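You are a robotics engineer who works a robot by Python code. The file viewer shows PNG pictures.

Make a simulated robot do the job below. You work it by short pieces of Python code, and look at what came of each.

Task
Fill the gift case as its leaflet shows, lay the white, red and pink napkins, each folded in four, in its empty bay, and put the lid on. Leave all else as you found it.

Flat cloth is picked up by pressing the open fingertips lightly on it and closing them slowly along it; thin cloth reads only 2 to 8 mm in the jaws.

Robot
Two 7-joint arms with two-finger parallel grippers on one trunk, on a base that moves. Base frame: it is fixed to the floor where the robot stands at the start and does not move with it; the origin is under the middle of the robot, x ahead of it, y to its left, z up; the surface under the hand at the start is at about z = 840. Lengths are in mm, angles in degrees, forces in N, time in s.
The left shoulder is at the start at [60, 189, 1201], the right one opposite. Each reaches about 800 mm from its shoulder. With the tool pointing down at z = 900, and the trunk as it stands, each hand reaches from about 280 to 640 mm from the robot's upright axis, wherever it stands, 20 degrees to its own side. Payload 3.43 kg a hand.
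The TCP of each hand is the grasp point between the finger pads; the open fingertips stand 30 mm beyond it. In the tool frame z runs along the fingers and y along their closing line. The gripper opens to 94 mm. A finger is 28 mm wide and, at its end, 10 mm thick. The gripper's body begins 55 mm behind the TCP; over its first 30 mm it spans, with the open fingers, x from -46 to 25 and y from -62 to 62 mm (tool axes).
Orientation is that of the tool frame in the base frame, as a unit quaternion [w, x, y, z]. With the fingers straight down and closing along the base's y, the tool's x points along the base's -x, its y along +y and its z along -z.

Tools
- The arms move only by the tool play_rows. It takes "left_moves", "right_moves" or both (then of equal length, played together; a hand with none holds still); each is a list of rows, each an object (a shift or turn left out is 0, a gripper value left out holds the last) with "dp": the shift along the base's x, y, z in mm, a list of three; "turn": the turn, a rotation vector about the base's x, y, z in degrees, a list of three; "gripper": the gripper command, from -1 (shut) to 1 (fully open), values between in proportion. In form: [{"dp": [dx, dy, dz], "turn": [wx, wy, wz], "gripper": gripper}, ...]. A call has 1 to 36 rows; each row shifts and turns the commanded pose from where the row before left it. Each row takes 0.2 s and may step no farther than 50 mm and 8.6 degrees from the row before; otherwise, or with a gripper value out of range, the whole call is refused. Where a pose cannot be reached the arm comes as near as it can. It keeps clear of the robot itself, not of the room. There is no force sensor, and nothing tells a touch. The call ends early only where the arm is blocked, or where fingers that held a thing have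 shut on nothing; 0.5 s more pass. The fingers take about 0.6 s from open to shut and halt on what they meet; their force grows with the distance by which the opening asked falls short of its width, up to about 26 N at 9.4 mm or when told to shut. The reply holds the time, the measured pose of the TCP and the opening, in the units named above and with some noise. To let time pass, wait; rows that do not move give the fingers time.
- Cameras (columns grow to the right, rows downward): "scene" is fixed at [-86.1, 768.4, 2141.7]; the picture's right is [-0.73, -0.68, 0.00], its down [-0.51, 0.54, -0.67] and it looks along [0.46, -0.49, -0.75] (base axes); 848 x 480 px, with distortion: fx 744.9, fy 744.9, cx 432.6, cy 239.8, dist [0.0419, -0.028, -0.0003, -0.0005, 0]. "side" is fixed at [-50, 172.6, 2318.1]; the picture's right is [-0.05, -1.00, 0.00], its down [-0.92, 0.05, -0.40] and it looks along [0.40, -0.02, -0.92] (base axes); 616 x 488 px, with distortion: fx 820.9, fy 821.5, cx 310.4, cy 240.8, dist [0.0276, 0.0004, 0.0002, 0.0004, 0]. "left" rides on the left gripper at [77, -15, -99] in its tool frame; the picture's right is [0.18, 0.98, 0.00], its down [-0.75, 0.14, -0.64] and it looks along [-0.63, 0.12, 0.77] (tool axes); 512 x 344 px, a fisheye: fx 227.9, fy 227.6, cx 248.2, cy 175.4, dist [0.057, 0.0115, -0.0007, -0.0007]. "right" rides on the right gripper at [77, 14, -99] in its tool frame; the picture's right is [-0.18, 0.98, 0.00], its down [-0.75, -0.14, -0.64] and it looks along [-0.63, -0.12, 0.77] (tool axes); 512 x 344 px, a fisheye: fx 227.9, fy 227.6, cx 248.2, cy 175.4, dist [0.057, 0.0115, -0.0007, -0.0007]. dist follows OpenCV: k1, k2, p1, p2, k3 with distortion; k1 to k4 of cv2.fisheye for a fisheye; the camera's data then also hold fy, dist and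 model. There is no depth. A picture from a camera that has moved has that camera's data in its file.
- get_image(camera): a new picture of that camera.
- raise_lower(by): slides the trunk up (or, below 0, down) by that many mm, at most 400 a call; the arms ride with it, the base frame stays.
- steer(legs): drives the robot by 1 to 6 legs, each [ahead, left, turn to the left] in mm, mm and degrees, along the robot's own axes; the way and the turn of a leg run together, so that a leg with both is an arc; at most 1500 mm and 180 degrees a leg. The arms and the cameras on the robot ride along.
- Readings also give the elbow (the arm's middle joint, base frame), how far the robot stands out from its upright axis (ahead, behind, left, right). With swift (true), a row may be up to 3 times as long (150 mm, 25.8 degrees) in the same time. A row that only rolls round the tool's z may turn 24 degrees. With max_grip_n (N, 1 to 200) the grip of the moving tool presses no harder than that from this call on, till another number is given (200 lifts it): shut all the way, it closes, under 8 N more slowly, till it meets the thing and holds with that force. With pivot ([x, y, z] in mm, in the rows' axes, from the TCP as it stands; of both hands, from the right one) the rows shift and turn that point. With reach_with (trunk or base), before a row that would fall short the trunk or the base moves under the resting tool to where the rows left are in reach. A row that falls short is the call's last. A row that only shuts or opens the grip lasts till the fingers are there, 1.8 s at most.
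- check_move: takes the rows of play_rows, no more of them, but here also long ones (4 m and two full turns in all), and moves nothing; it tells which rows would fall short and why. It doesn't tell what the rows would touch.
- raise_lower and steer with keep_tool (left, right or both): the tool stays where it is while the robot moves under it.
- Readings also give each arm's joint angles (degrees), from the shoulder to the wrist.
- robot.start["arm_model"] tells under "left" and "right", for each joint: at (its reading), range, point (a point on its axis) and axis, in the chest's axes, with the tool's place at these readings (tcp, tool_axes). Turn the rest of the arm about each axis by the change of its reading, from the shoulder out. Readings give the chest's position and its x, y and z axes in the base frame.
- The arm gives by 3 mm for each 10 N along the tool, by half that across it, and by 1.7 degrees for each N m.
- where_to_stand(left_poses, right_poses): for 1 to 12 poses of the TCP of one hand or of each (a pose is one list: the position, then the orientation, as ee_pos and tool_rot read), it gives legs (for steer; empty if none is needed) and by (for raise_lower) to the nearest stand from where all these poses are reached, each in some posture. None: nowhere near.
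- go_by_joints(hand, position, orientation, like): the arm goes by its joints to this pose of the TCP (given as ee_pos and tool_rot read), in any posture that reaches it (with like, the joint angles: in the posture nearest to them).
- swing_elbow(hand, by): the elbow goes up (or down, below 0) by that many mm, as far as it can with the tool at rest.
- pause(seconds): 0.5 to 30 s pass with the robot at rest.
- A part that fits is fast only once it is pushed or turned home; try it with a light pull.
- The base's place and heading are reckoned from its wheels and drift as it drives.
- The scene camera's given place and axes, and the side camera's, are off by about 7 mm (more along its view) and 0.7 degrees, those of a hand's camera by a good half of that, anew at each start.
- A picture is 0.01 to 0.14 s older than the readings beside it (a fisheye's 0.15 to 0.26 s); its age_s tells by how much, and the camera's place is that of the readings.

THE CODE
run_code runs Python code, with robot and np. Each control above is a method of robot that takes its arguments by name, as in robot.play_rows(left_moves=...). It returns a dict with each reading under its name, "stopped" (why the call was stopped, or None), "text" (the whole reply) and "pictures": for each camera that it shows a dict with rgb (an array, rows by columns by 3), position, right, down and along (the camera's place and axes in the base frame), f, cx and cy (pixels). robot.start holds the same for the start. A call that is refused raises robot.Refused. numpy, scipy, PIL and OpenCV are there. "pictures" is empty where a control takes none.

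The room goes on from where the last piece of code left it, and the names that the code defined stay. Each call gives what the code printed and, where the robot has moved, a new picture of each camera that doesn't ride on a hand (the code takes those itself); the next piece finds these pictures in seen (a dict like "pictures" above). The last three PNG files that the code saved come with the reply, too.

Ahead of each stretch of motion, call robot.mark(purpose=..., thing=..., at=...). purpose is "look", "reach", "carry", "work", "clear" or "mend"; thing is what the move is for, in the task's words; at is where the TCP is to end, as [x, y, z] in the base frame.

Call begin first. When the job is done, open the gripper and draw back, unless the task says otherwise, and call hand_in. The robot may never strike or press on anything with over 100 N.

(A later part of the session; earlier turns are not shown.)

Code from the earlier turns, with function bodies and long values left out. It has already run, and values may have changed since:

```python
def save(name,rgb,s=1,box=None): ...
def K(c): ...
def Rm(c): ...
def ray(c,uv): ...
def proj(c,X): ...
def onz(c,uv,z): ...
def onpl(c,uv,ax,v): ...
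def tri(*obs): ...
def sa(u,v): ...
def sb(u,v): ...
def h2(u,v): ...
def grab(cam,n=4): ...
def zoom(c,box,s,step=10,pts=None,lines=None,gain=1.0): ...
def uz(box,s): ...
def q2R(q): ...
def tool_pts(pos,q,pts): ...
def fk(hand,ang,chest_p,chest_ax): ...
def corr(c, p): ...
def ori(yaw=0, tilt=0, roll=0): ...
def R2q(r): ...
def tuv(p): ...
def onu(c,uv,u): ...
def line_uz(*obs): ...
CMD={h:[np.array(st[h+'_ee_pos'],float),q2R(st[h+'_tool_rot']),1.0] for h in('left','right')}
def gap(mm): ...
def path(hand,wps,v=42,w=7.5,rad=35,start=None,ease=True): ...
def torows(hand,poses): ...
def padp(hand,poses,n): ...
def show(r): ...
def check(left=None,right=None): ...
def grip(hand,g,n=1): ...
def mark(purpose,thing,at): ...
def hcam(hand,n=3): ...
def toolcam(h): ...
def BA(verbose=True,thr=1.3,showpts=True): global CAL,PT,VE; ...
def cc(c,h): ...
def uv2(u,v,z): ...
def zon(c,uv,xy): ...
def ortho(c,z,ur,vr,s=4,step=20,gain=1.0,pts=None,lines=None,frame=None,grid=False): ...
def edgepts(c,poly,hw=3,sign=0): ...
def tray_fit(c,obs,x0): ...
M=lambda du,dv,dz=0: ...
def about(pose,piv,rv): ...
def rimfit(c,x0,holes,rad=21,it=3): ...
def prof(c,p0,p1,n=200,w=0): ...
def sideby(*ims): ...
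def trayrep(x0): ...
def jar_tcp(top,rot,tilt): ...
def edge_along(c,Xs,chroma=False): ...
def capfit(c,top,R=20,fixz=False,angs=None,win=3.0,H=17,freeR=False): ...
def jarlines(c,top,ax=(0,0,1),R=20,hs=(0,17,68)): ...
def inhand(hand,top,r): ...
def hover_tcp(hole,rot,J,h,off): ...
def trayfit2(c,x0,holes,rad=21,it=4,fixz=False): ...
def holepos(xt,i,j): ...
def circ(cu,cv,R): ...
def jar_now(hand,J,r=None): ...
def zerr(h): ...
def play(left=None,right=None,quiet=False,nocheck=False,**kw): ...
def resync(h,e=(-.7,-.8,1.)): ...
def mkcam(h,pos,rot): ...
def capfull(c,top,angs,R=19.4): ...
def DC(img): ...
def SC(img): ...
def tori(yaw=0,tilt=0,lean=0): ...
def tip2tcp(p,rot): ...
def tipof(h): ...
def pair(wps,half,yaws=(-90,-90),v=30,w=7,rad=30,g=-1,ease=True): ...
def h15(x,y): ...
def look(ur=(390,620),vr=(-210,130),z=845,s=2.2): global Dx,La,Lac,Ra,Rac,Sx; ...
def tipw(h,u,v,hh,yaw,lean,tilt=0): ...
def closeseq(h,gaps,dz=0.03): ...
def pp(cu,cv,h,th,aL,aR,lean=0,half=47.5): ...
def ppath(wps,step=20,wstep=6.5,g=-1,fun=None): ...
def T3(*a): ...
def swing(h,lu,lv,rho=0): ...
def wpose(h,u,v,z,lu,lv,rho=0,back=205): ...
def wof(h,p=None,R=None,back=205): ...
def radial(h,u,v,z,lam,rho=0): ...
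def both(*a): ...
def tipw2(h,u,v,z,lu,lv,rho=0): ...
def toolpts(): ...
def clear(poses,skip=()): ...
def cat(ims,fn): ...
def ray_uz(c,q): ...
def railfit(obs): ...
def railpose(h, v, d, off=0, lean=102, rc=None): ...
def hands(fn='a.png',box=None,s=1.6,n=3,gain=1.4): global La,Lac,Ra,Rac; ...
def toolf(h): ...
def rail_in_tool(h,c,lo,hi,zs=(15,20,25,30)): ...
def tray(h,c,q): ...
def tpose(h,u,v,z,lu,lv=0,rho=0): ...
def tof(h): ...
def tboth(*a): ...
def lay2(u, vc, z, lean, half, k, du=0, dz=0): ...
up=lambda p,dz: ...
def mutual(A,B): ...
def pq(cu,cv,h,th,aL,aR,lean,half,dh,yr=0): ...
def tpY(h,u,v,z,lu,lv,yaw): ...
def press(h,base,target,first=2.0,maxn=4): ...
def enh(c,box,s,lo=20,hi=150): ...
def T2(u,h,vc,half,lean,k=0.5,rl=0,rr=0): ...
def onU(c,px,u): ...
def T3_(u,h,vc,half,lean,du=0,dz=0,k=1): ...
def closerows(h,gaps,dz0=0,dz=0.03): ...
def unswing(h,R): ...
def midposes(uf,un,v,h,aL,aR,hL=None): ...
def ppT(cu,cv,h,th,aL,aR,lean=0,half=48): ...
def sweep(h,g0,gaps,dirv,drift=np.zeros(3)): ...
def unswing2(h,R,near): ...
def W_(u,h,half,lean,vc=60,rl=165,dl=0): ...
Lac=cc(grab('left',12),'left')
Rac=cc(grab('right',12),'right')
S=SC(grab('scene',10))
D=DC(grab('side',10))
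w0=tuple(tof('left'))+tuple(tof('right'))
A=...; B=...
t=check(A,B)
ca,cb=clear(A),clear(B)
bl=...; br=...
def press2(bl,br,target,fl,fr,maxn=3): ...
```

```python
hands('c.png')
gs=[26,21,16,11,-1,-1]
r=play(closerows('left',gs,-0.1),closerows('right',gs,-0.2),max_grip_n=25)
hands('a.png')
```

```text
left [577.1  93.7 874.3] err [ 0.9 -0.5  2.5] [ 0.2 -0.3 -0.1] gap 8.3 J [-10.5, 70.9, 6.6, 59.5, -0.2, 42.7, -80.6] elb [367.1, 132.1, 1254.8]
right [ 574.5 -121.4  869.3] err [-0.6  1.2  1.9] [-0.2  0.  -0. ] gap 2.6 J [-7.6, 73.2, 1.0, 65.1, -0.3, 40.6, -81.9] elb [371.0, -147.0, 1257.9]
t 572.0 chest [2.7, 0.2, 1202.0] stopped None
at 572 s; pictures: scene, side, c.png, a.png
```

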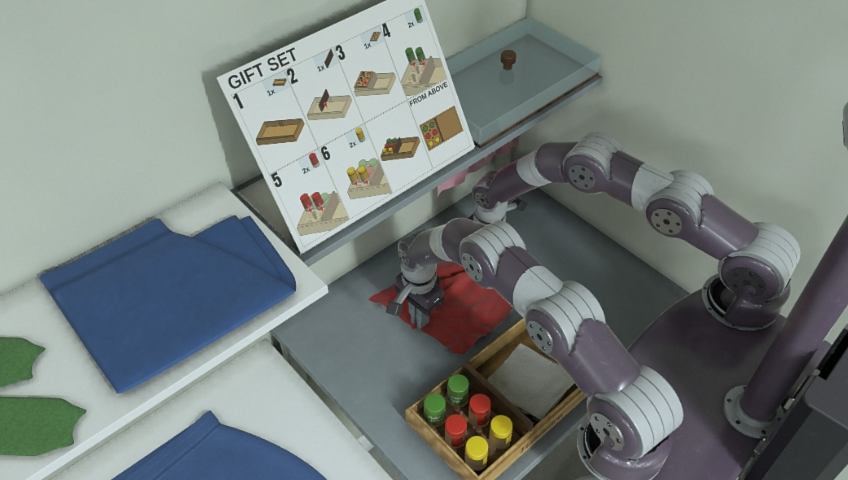

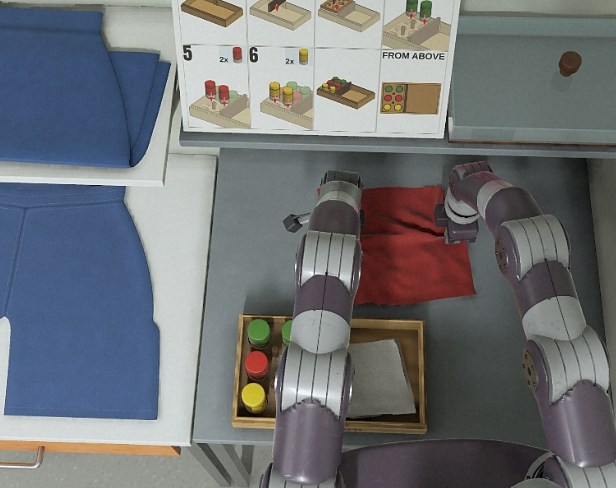

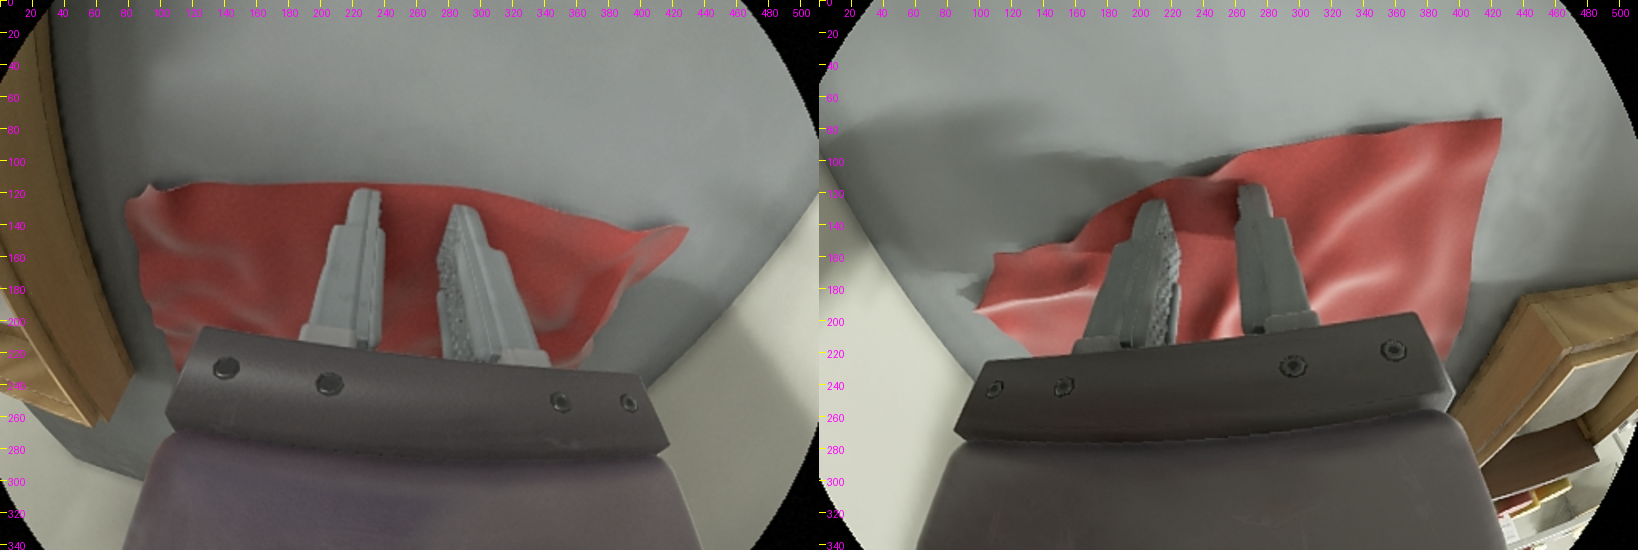

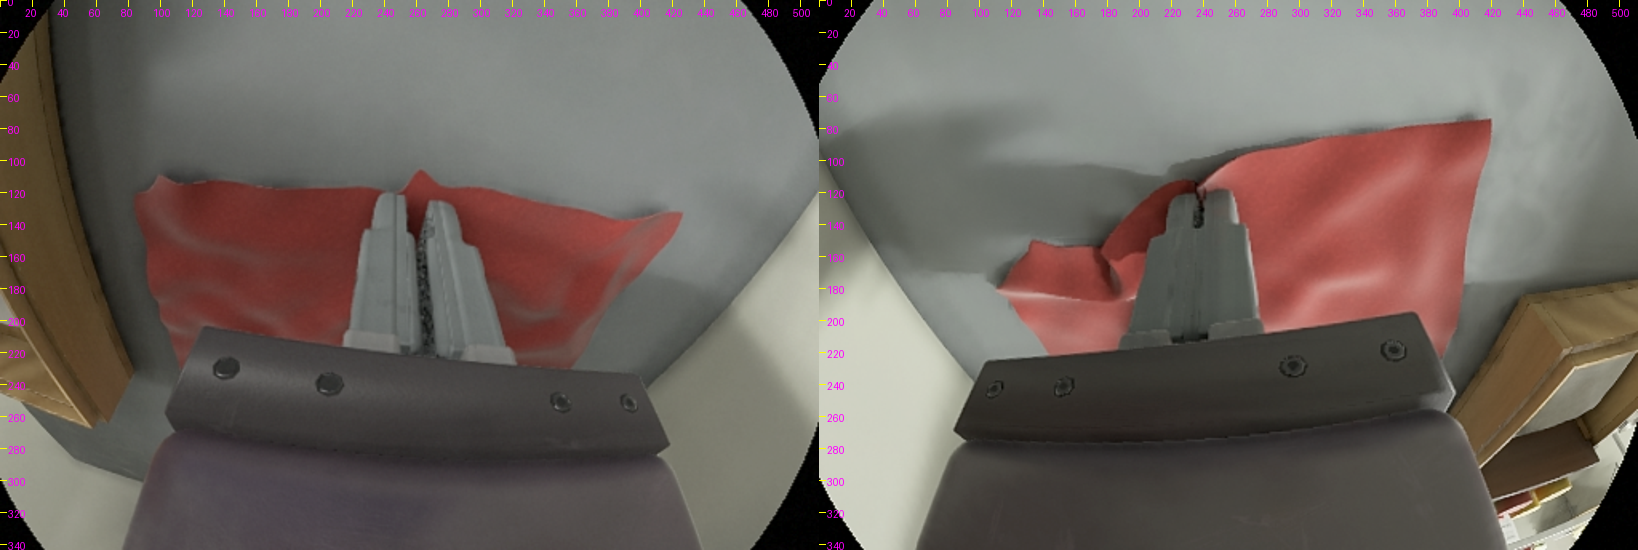

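```python
print(robot.get_image(camera='left')['left_finger_gap'] if 'left_finger_gap' in robot.get_image(camera='left') else None)
zoom(Lac,(200,85,330,185),8,10,gain=1.5).save('c.png')
p,R,g=CMD['left']
r=play([(p+np.array([0,0,1.0]),R,-1),(p+np.array([0,0,1.3]),R,-1)],None,max_grip_n=25)
hands('a.png')
zoom(Lac,(200,85,330,185),8,10,gain=1.5).save('b.png')
```

```text
None
left [577.4  93.2 874.9] err [ 1.2 -1.   1.9] [ 0.1 -0.2 -0.1] gap 1.9 J [-10.5, 70.9, 6.5, 59.4, -0.2, 42.9, -80.7] elb [367.1, 132.1, 1254.8]
right [ 574.5 -121.3  869.3] err [-0.6  1.3  1.9] [-0.2  0.  -0. ] gap 2.6 J [-7.6, 73.2, 1.0, 65.1, -0.3, 40.6, -81.9] elb [371.0, -147.0, 1257.9]
t 572.9 chest [2.7, 0.1, 1202.0] stopped None
at 573 s; pictures: scene, side, c.png, a.png, b.png
```

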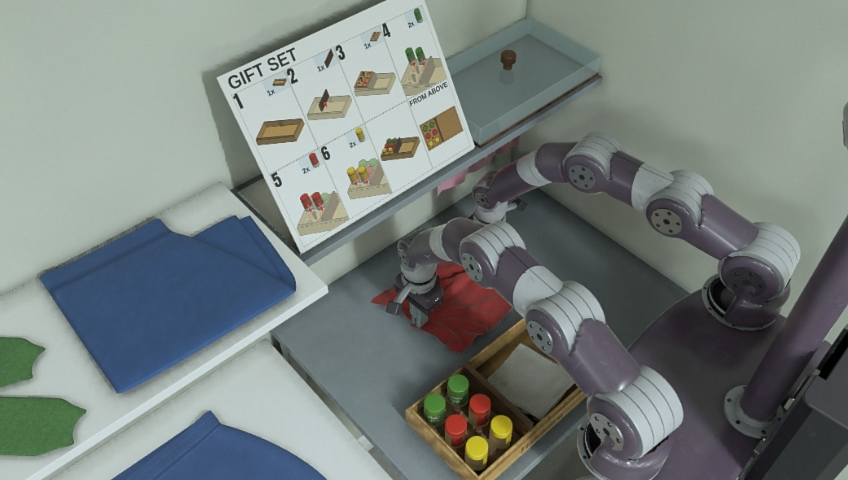

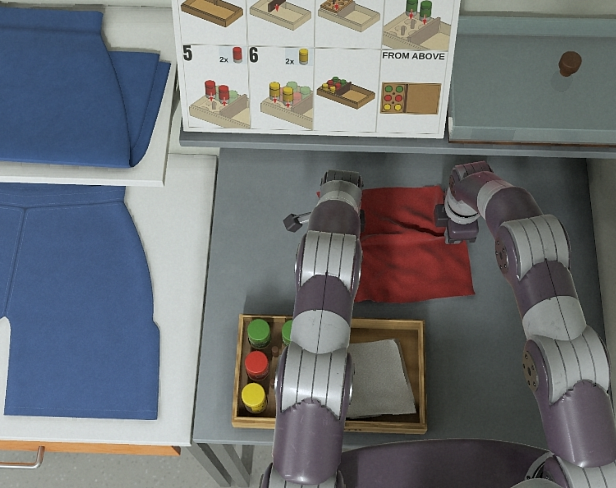

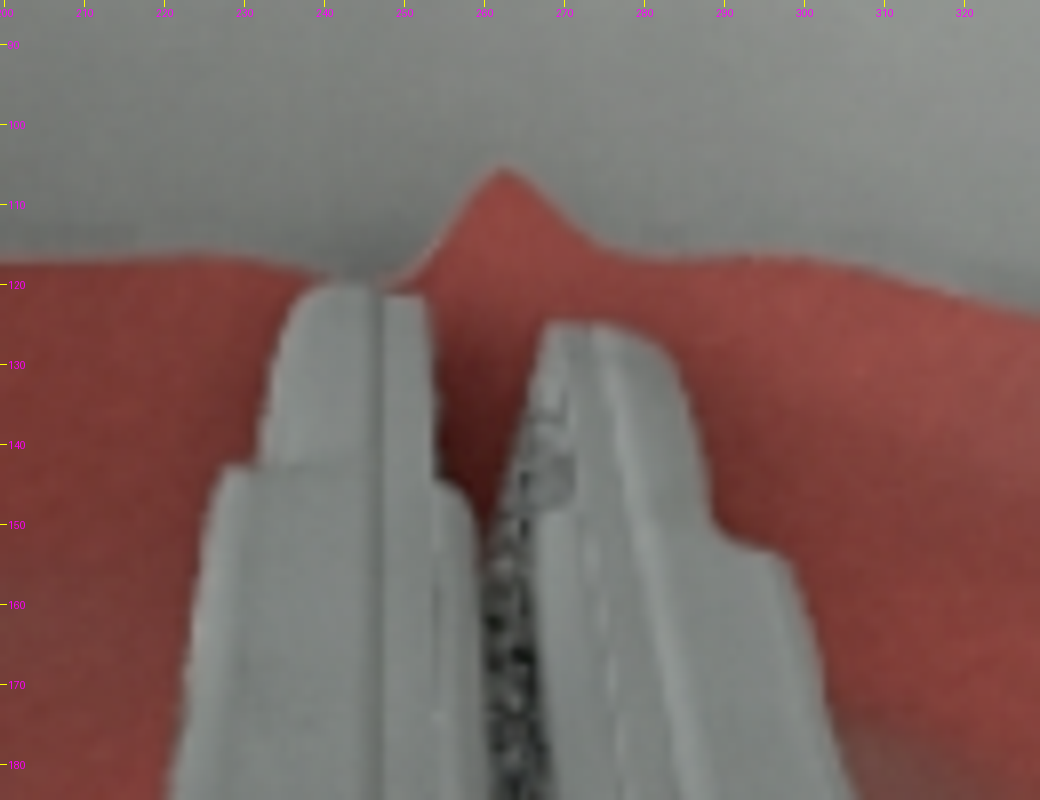

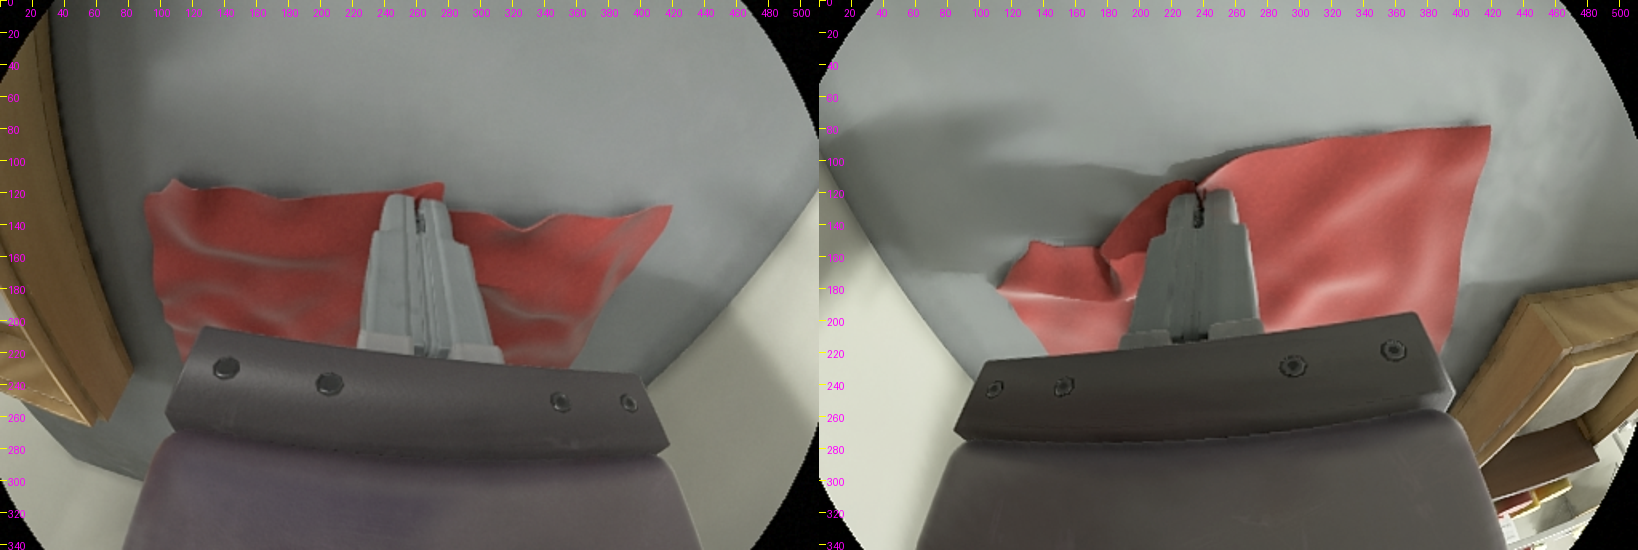

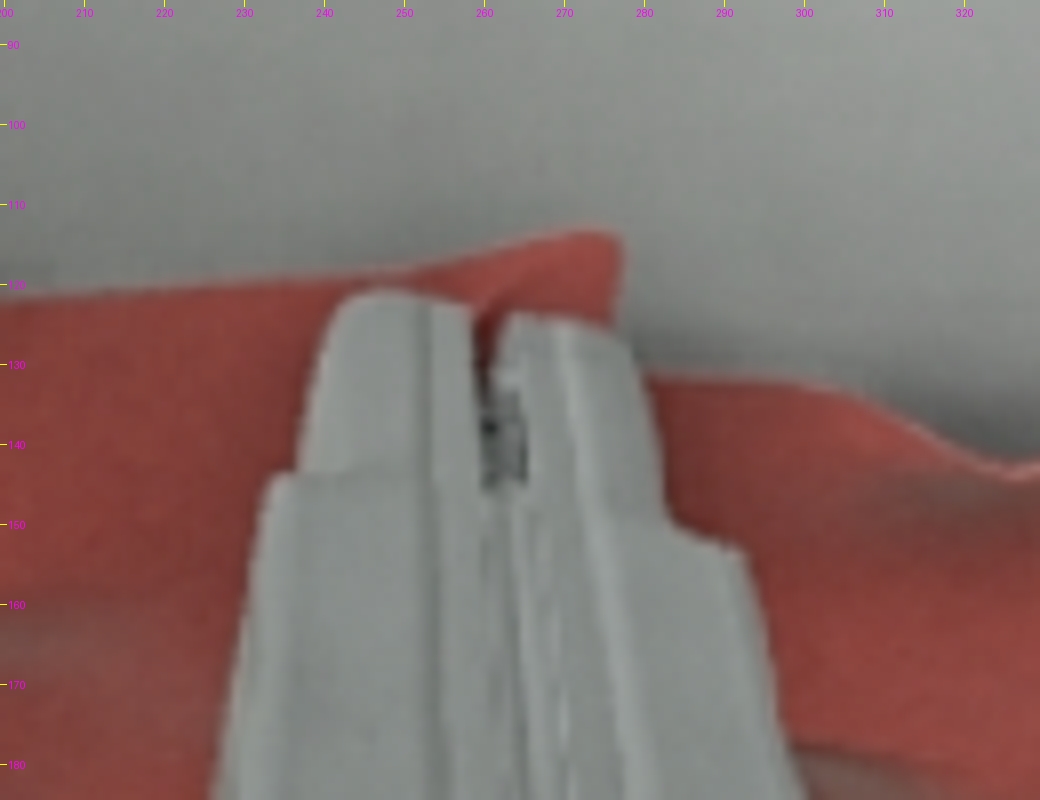

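```python
def X_(u,h,half,lean,vc=45,du=0,rho=0):
    return (u-du,vc+half,840+h+3.5,lean,0,rho, u+du,vc-half,840+h-0.5,lean,0,rho)
w0=tuple(tof('left'))+tuple(tof('right'))
wps=[w0,X_(572,20,109,3,39,9,4),X_(545,72,110,14,41,6,3),X_(492,130,112,13,44,2,1),X_(445,160,113,6,46,0,0)]
A,B=ppath(wps,step=18,fun=tboth)
t=check(A,B); print(len(A),t); print(mutual(A,B)); ca,cb=clear(A),clear(B); print(ca,cb)
if 'every row' in t and min(ca['shelf'][0],cb['shelf'][0])>20:
    mark('work','red napkin',B[-1][0]); r=play(A,B,max_grip_n=25)
    hands('a.png')
    S=SC(grab('scene',4)); D=DC(grab('side',4))
    cat([zoom(S,(400,200,600,400),4.2,20,gain=1.3),zoom(D,(300,190,500,350),4.5,20,gain=1.3)],'b.png')
```

```text
15 every row is in reach
[122, 123, 123, 124, 124, 124, 125, 126, 127, 127, 128, 129, 129, 130, 130]
{'shelf': (43, 6), 'leaflet': (52, 7), 'wshelf': (172, 14), 'wall': (438, 0), 'case': (97, 9), 'jars': (90, 12), 'table': (8, 0)} {'shelf': (37, 6), 'leaflet': (65, 7), 'wshelf': (421, 9), 'wall': (174, 1), 'case': (105, 4), 'jars': (227, 5), 'table': (3, 0)}
left [ 455.2  116.2 1034.3] err [ 0.5 -1.3  1. ] [-0.1 -0.2  0.1] gap 1.9 J [-10.8, 27.4, 12.0, 107.5, -1.2, 26.8, -83.4] elb [257.0, 151.0, 1446.8]
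right [ 432.6 -104.8 1030.5] err [-1.2  2.7  1.2] [ 0.3 -0.   0. ] gap 1.8 J [-13.7, 24.8, 14.0, 111.0, -4.4, 24.5, -67.1] elb [247.0, -142.9, 1451.0]
t 576.4 chest [2.0, 0.2, 1204.9] stopped None
at 577 s; pictures: scene, side, a.png, b.png
```

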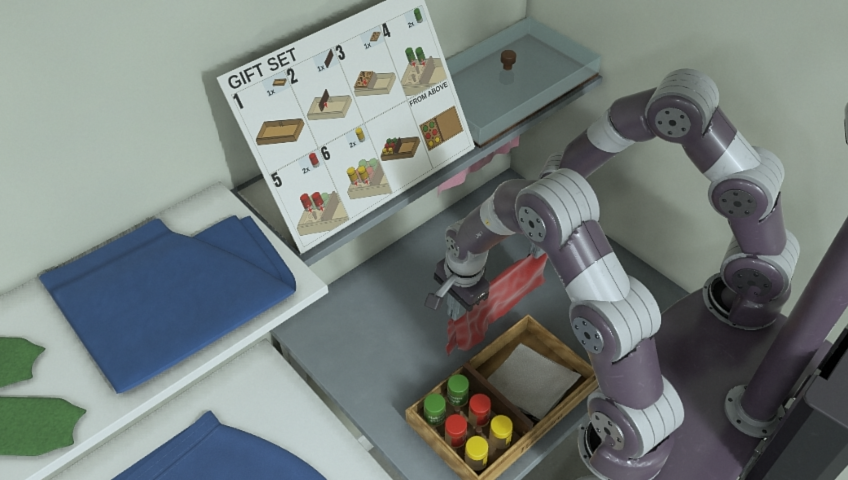

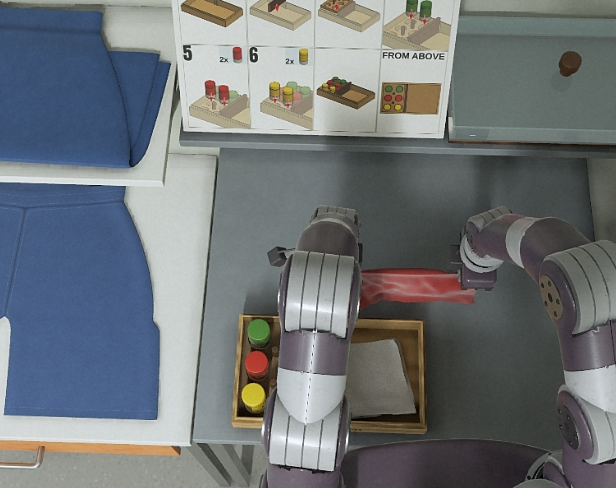

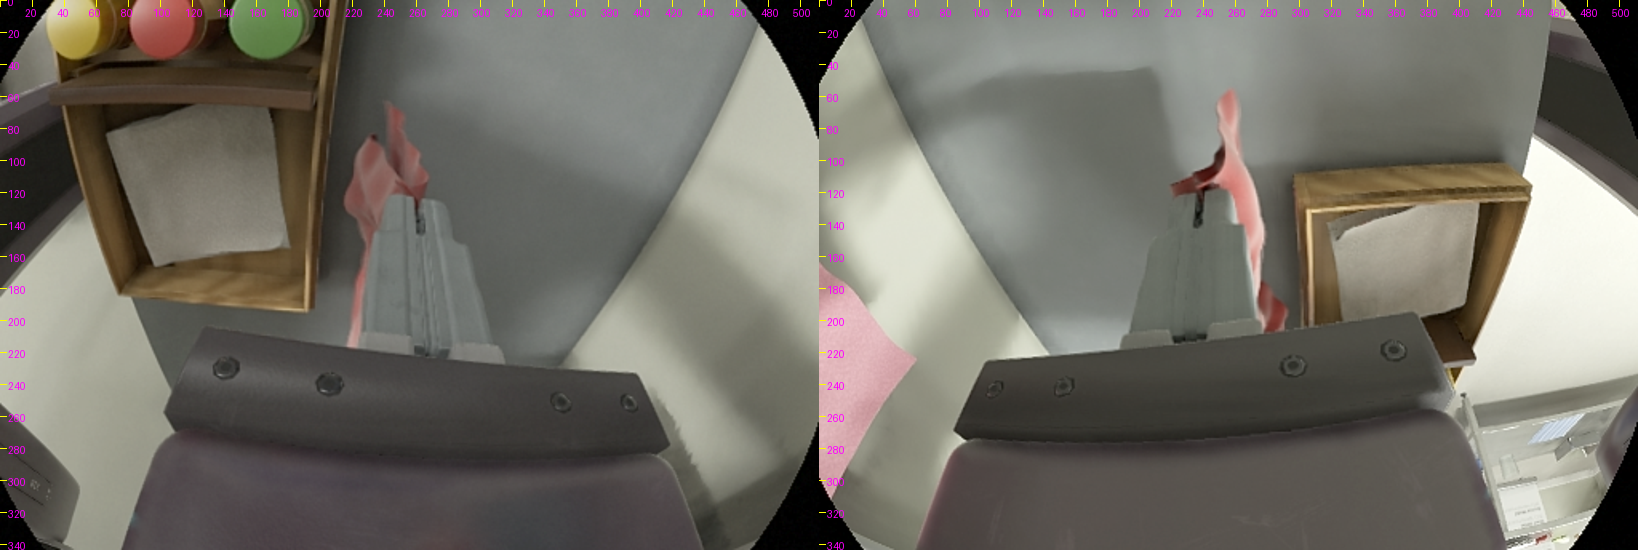

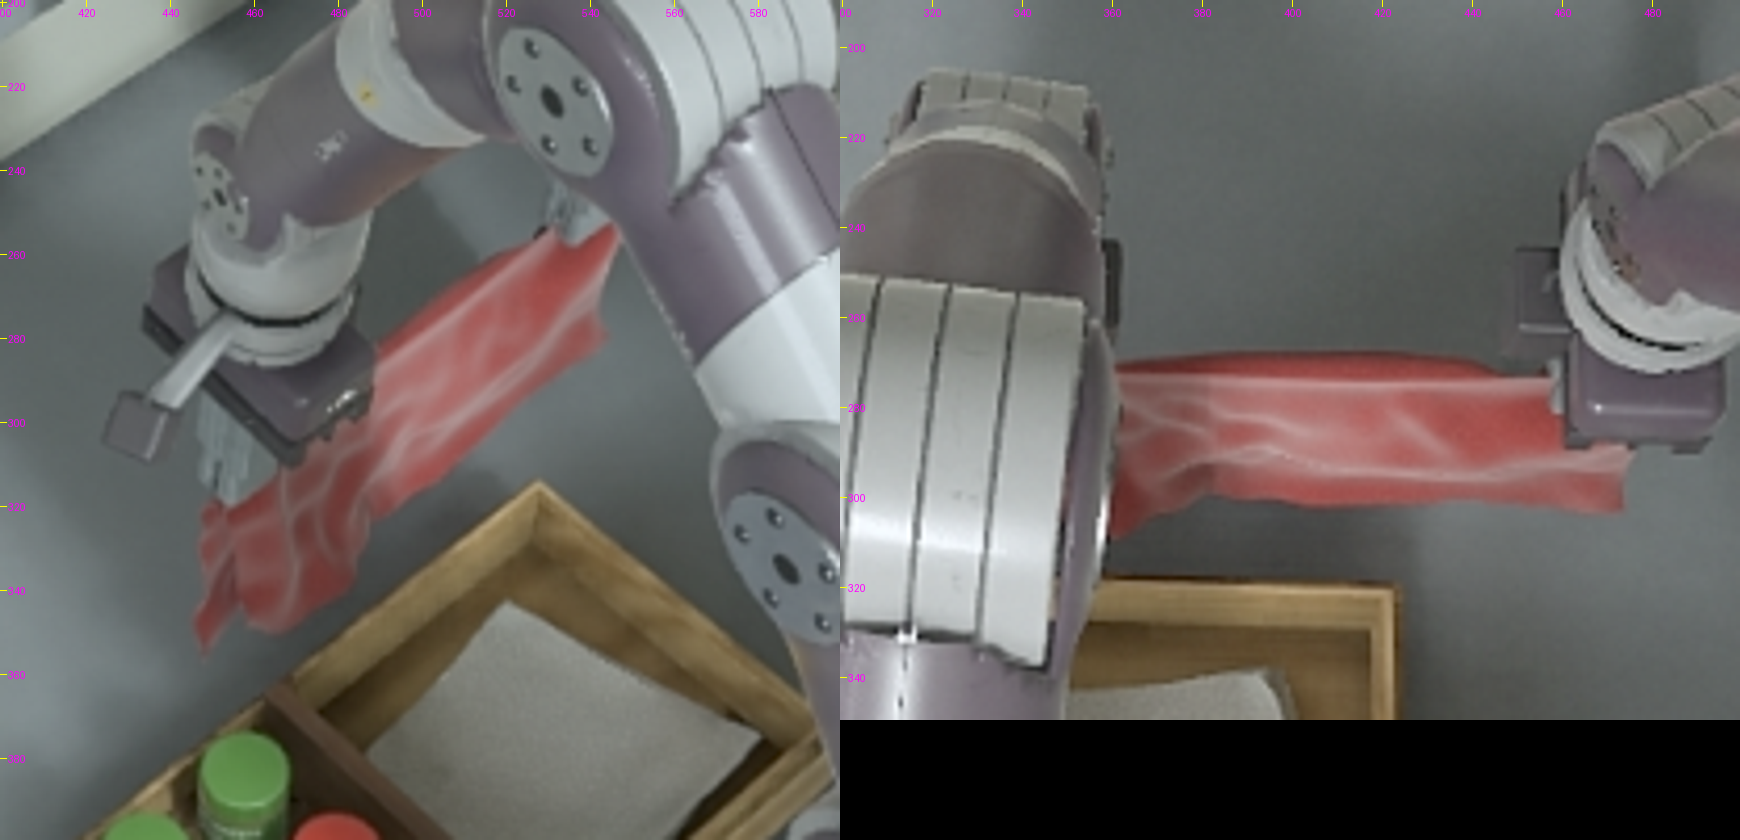

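```python
w0=tuple(tof('left'))+tuple(tof('right'))
wps=[w0,X_(444,140,111,7,47),X_(470,120,111,11,48),X_(506,92,111,14,48),X_(543,54,111,16,48),X_(570,16,111,16,48)]
A,B=ppath(wps,step=15,fun=tboth)
t=check(A,B); print(len(A),t); print(mutual(A,B)); ca,cb=clear(A),clear(B); print(ca,cb)
if 'every row' in t and min(ca['shelf'][0],cb['shelf'][0])>20:
    mark('work','red napkin',B[-1][0]); r=play(A,B,max_grip_n=25)
    hands('a.png')
    S=SC(grab('scene',4)); D=DC(grab('side',4))
    cat([ortho(D,845,(390,630),(-130,230),s=2.6,gain=1.2),ortho(S,845,(390,630),(-130,230),s=2.6,gain=1.2)],'b.png')
    cat([ortho(Lac,845,(390,630),(-130,230),s=2.6,gain=1.2),ortho(Rac,845,(390,630),(-130,230),s=2.6,gain=1.2)],'c.png')
```

```text
16 every row is in reach
[129, 126, 126, 126, 126, 126, 126, 126, 126, 126, 126, 126, 126, 126, 126, 126]
{'shelf': (59, 9), 'leaflet': (67, 8), 'wshelf': (175, 0), 'wall': (451, 1), 'case': (78, 4), 'jars': (68, 2), 'table': (13, 15)} {'shelf': (62, 9), 'leaflet': (83, 8), 'wshelf': (418, 6), 'wall': (180, 0), 'case': (82, 12), 'jars': (211, 9), 'table': (9, 15)}
left [574.8 104.7 889.4] err [ 0.8 -1.7  1.1] [-0.   0.2 -0.4] gap 1.9 J [-9.8, 58.8, 12.5, 78.5, -4.6, 14.2, -81.6] elb [352.9, 138.0, 1305.1]
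right [ 552.5 -112.8  885.8] err [-1.   1.8  1.5] [ 0.2 -0.1  0.1] gap 1.8 J [-10.5, 54.9, 17.0, 82.2, -22.3, 11.0, -52.9] elb [347.0, -136.0, 1313.1]
t 581.0 chest [2.8, 0.0, 1204.7] stopped None
at 581 s; pictures: scene, side, a.png, b.png, c.png
```

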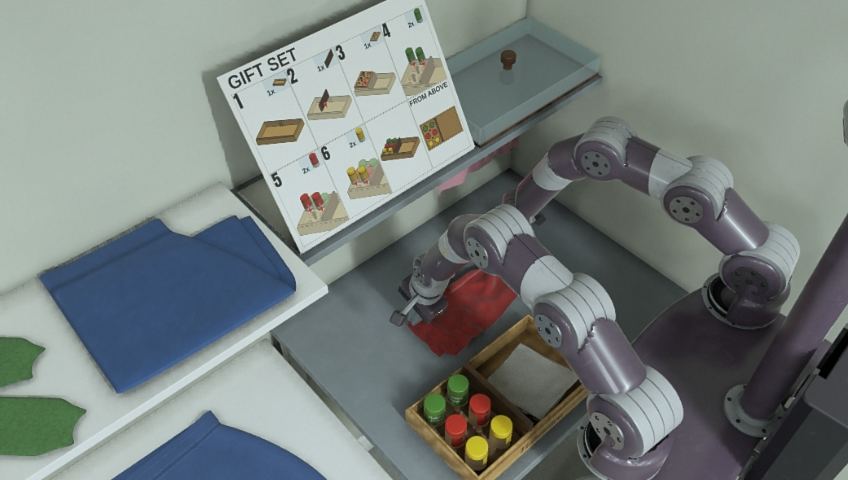

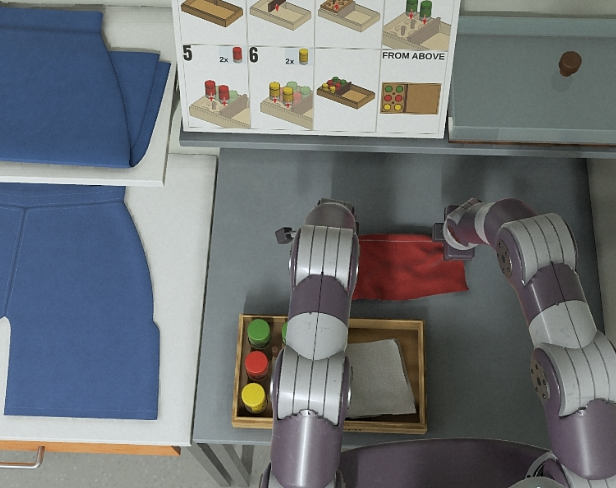

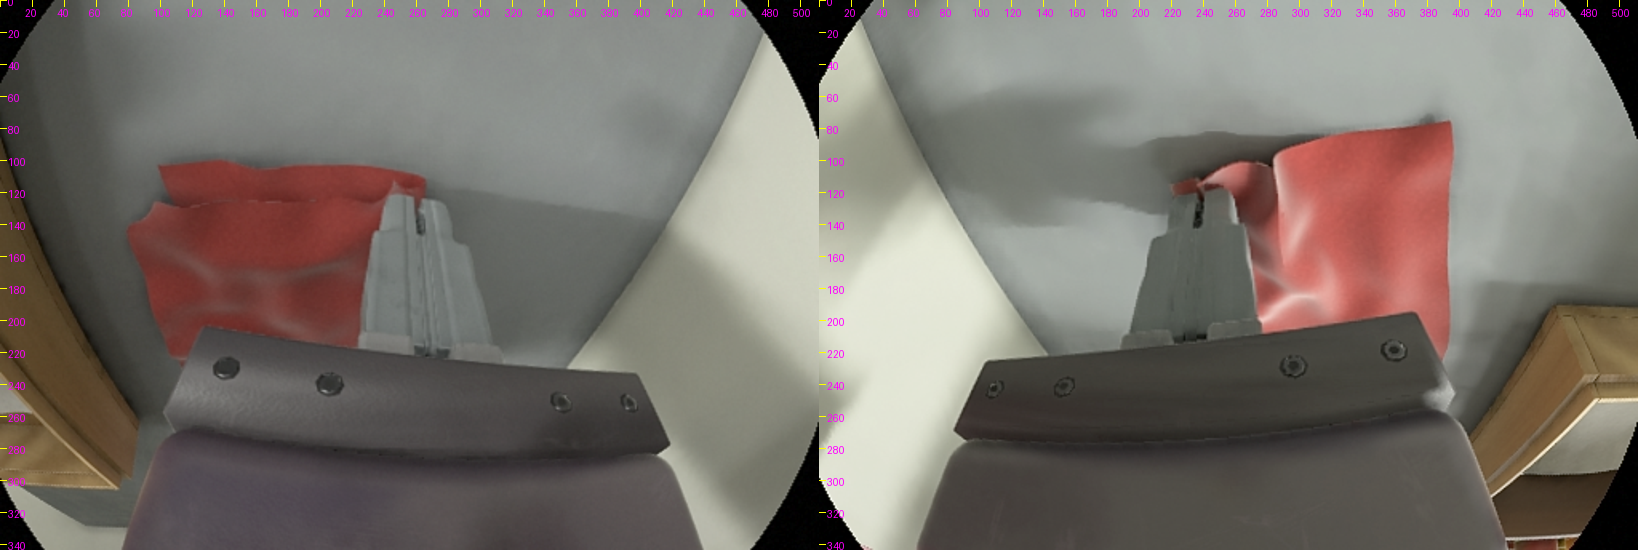

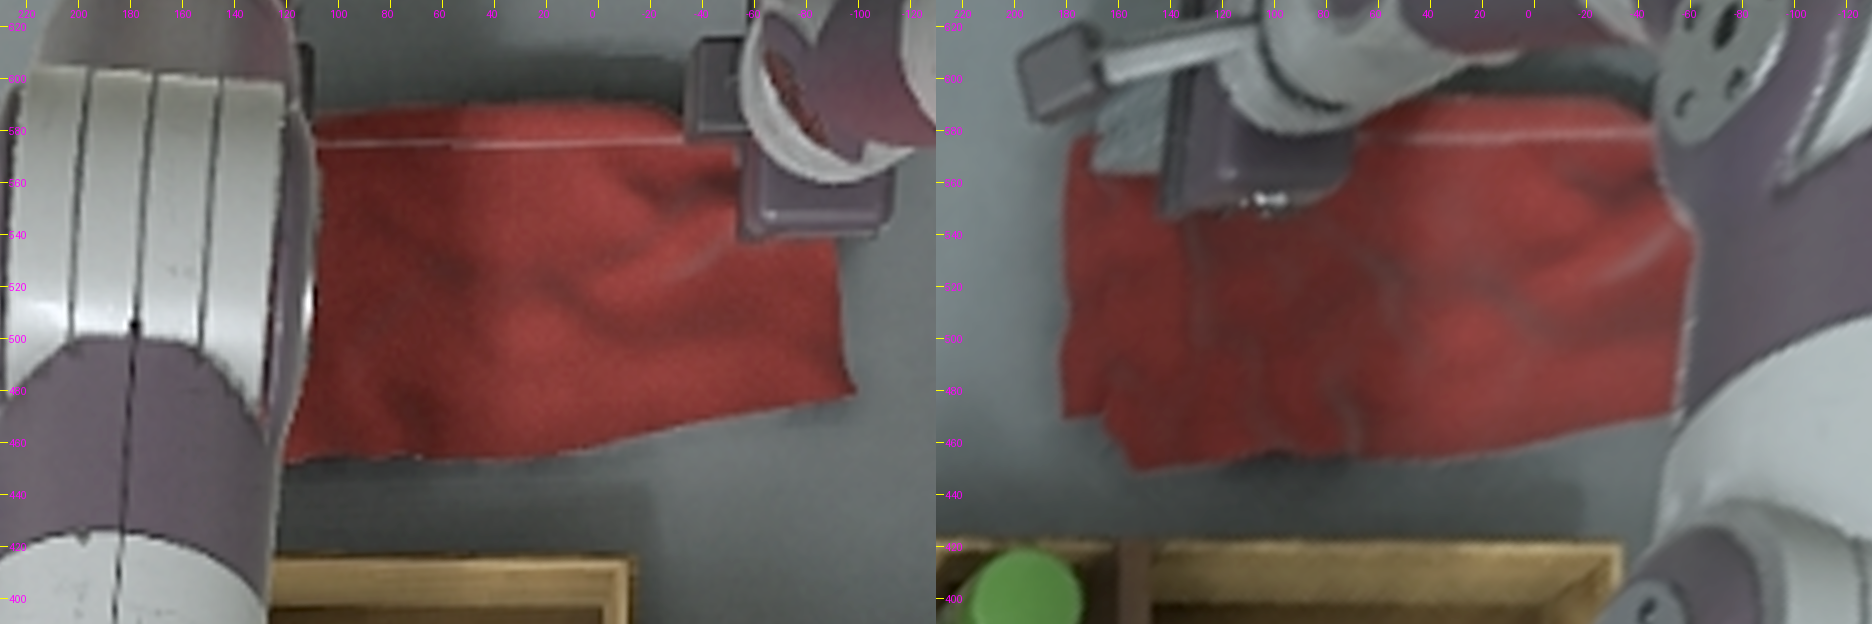

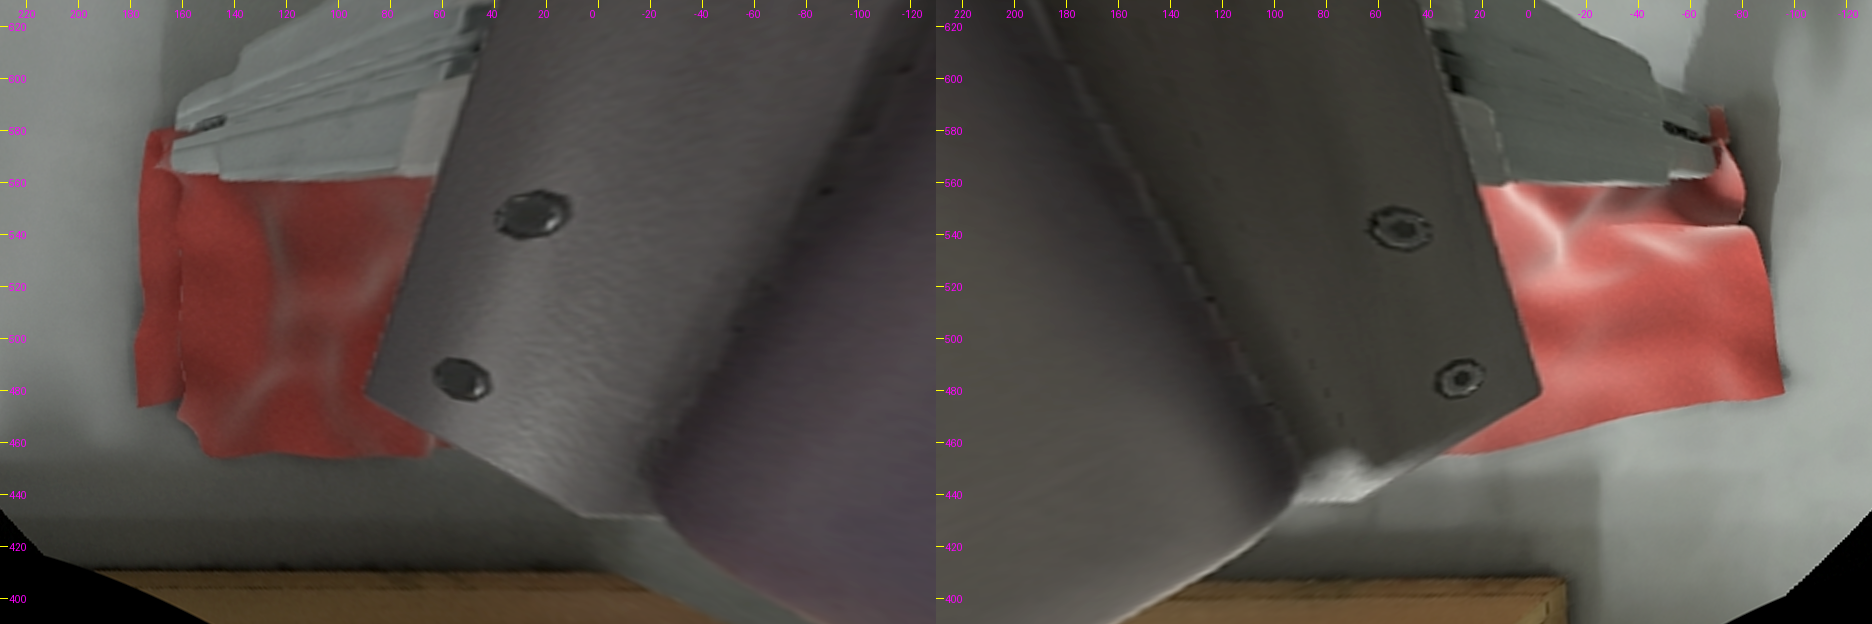

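```python
w0=tuple(tof('left'))+tuple(tof('right'))
w1=X_(578,9,111,6,48)
A,B=ppath([w0,w1],step=10,wstep=5,fun=tboth)
pl,Rl,_=A[-1]; pr,Rr,_=B[-1]
A+=[(pl,Rl,gap(8)),(pl,Rl,gap(15))]; B+=[(pr,Rr,gap(8)),(pr,Rr,gap(15))]
A2,B2=ppath([w1,X_(578,36,108,4,47),X_(556,46,90,3,44),X_(545,34,83,2,42)],step=16,g=gap(15),fun=tboth)
t=check(A+A2,B+B2); print(len(A),len(A2),t); print(mutual(A+A2,B+B2)); ca,cb=clear(A+A2),clear(B+B2); print(ca,cb)
if 'every row' in t and min(ca['shelf'][0],cb['shelf'][0])>20:
    mark('clear','red napkin',B[-1][0]); r=play(A,B,max_grip_n=25)
    mark('reach','red napkin',B2[-1][0]); r=play(A2,B2,max_grip_n=25)
    def views(ur=(390,630),vr=(-130,230),z=845):
        global S,D
        hands('a.png')
        S=SC(grab('scene',4)); D=DC(grab('side',4))
        cat([ortho(D,z,ur,vr,s=2.6,gain=1.2),ortho(S,z,ur,vr,s=2.6,gain=1.2)],'b.png')
        cat([ortho(Lac,z,ur,vr,s=2.6,gain=1.2),ortho(Rac,z,ur,vr,s=2.6,gain=1.2)],'c.png')
    views()
```

```text
6 7 every row is in reach
[126, 126, 126, 126, 126, 126, 126, 123, 118, 101, 83, 73, 70]
{'shelf': (61, 10), 'leaflet': (76, 10), 'wshelf': (218, 8), 'wall': (418, 12), 'case': (89, 0), 'jars': (100, 0), 'table': (10, 3)} {'shelf': (65, 10), 'leaflet': (82, 10), 'wshelf': (405, 12), 'wall': (183, 5), 'case': (88, 0), 'jars': (199, 12), 'table': (6, 3)}
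left [587.7 104.6 883.6] err [ 0.6 -0.6  1.3] [-0.  -0.  -0.1] gap 14.7 J [-9.2, 68.1, 6.0, 65.9, -0.6, 33.9, -85.7] elb [365.8, 138.9, 1273.9]
right [ 565.6 -114.6  879.1] err [-1.   1.2  0.8] [ 0.   0.1 -0.1] gap 14.6 J [-9.0, 64.6, 8.0, 72.8, -3.1, 28.8, -72.9] elb [362.2, -141.1, 1288.0]
t 582.6 chest [3.1, -0.1, 1204.7] stopped None
left [554.4  73.1 907.8] err [ 1.2 -1.1  0.3] [-0.1 -0.1 -0.1] gap 14.7 J [-13.3, 61.9, 7.4, 71.9, -0.4, 36.6, -81.7] elb [353.2, 119.1, 1303.1]
right [537.3 -89.4 904.2] err [-0.5  1.7  0.7] [-0.1  0.1 -0.2] gap 14.6 J [-12.1, 59.1, 8.7, 77.6, -1.3, 32.6, -71.2] elb [350.1, -126.0, 1313.9]
t 584.5 chest [3.1, 0.0, 1204.7] stopped None
at 584 s; pictures: scene, side, a.png, b.png, c.png
```

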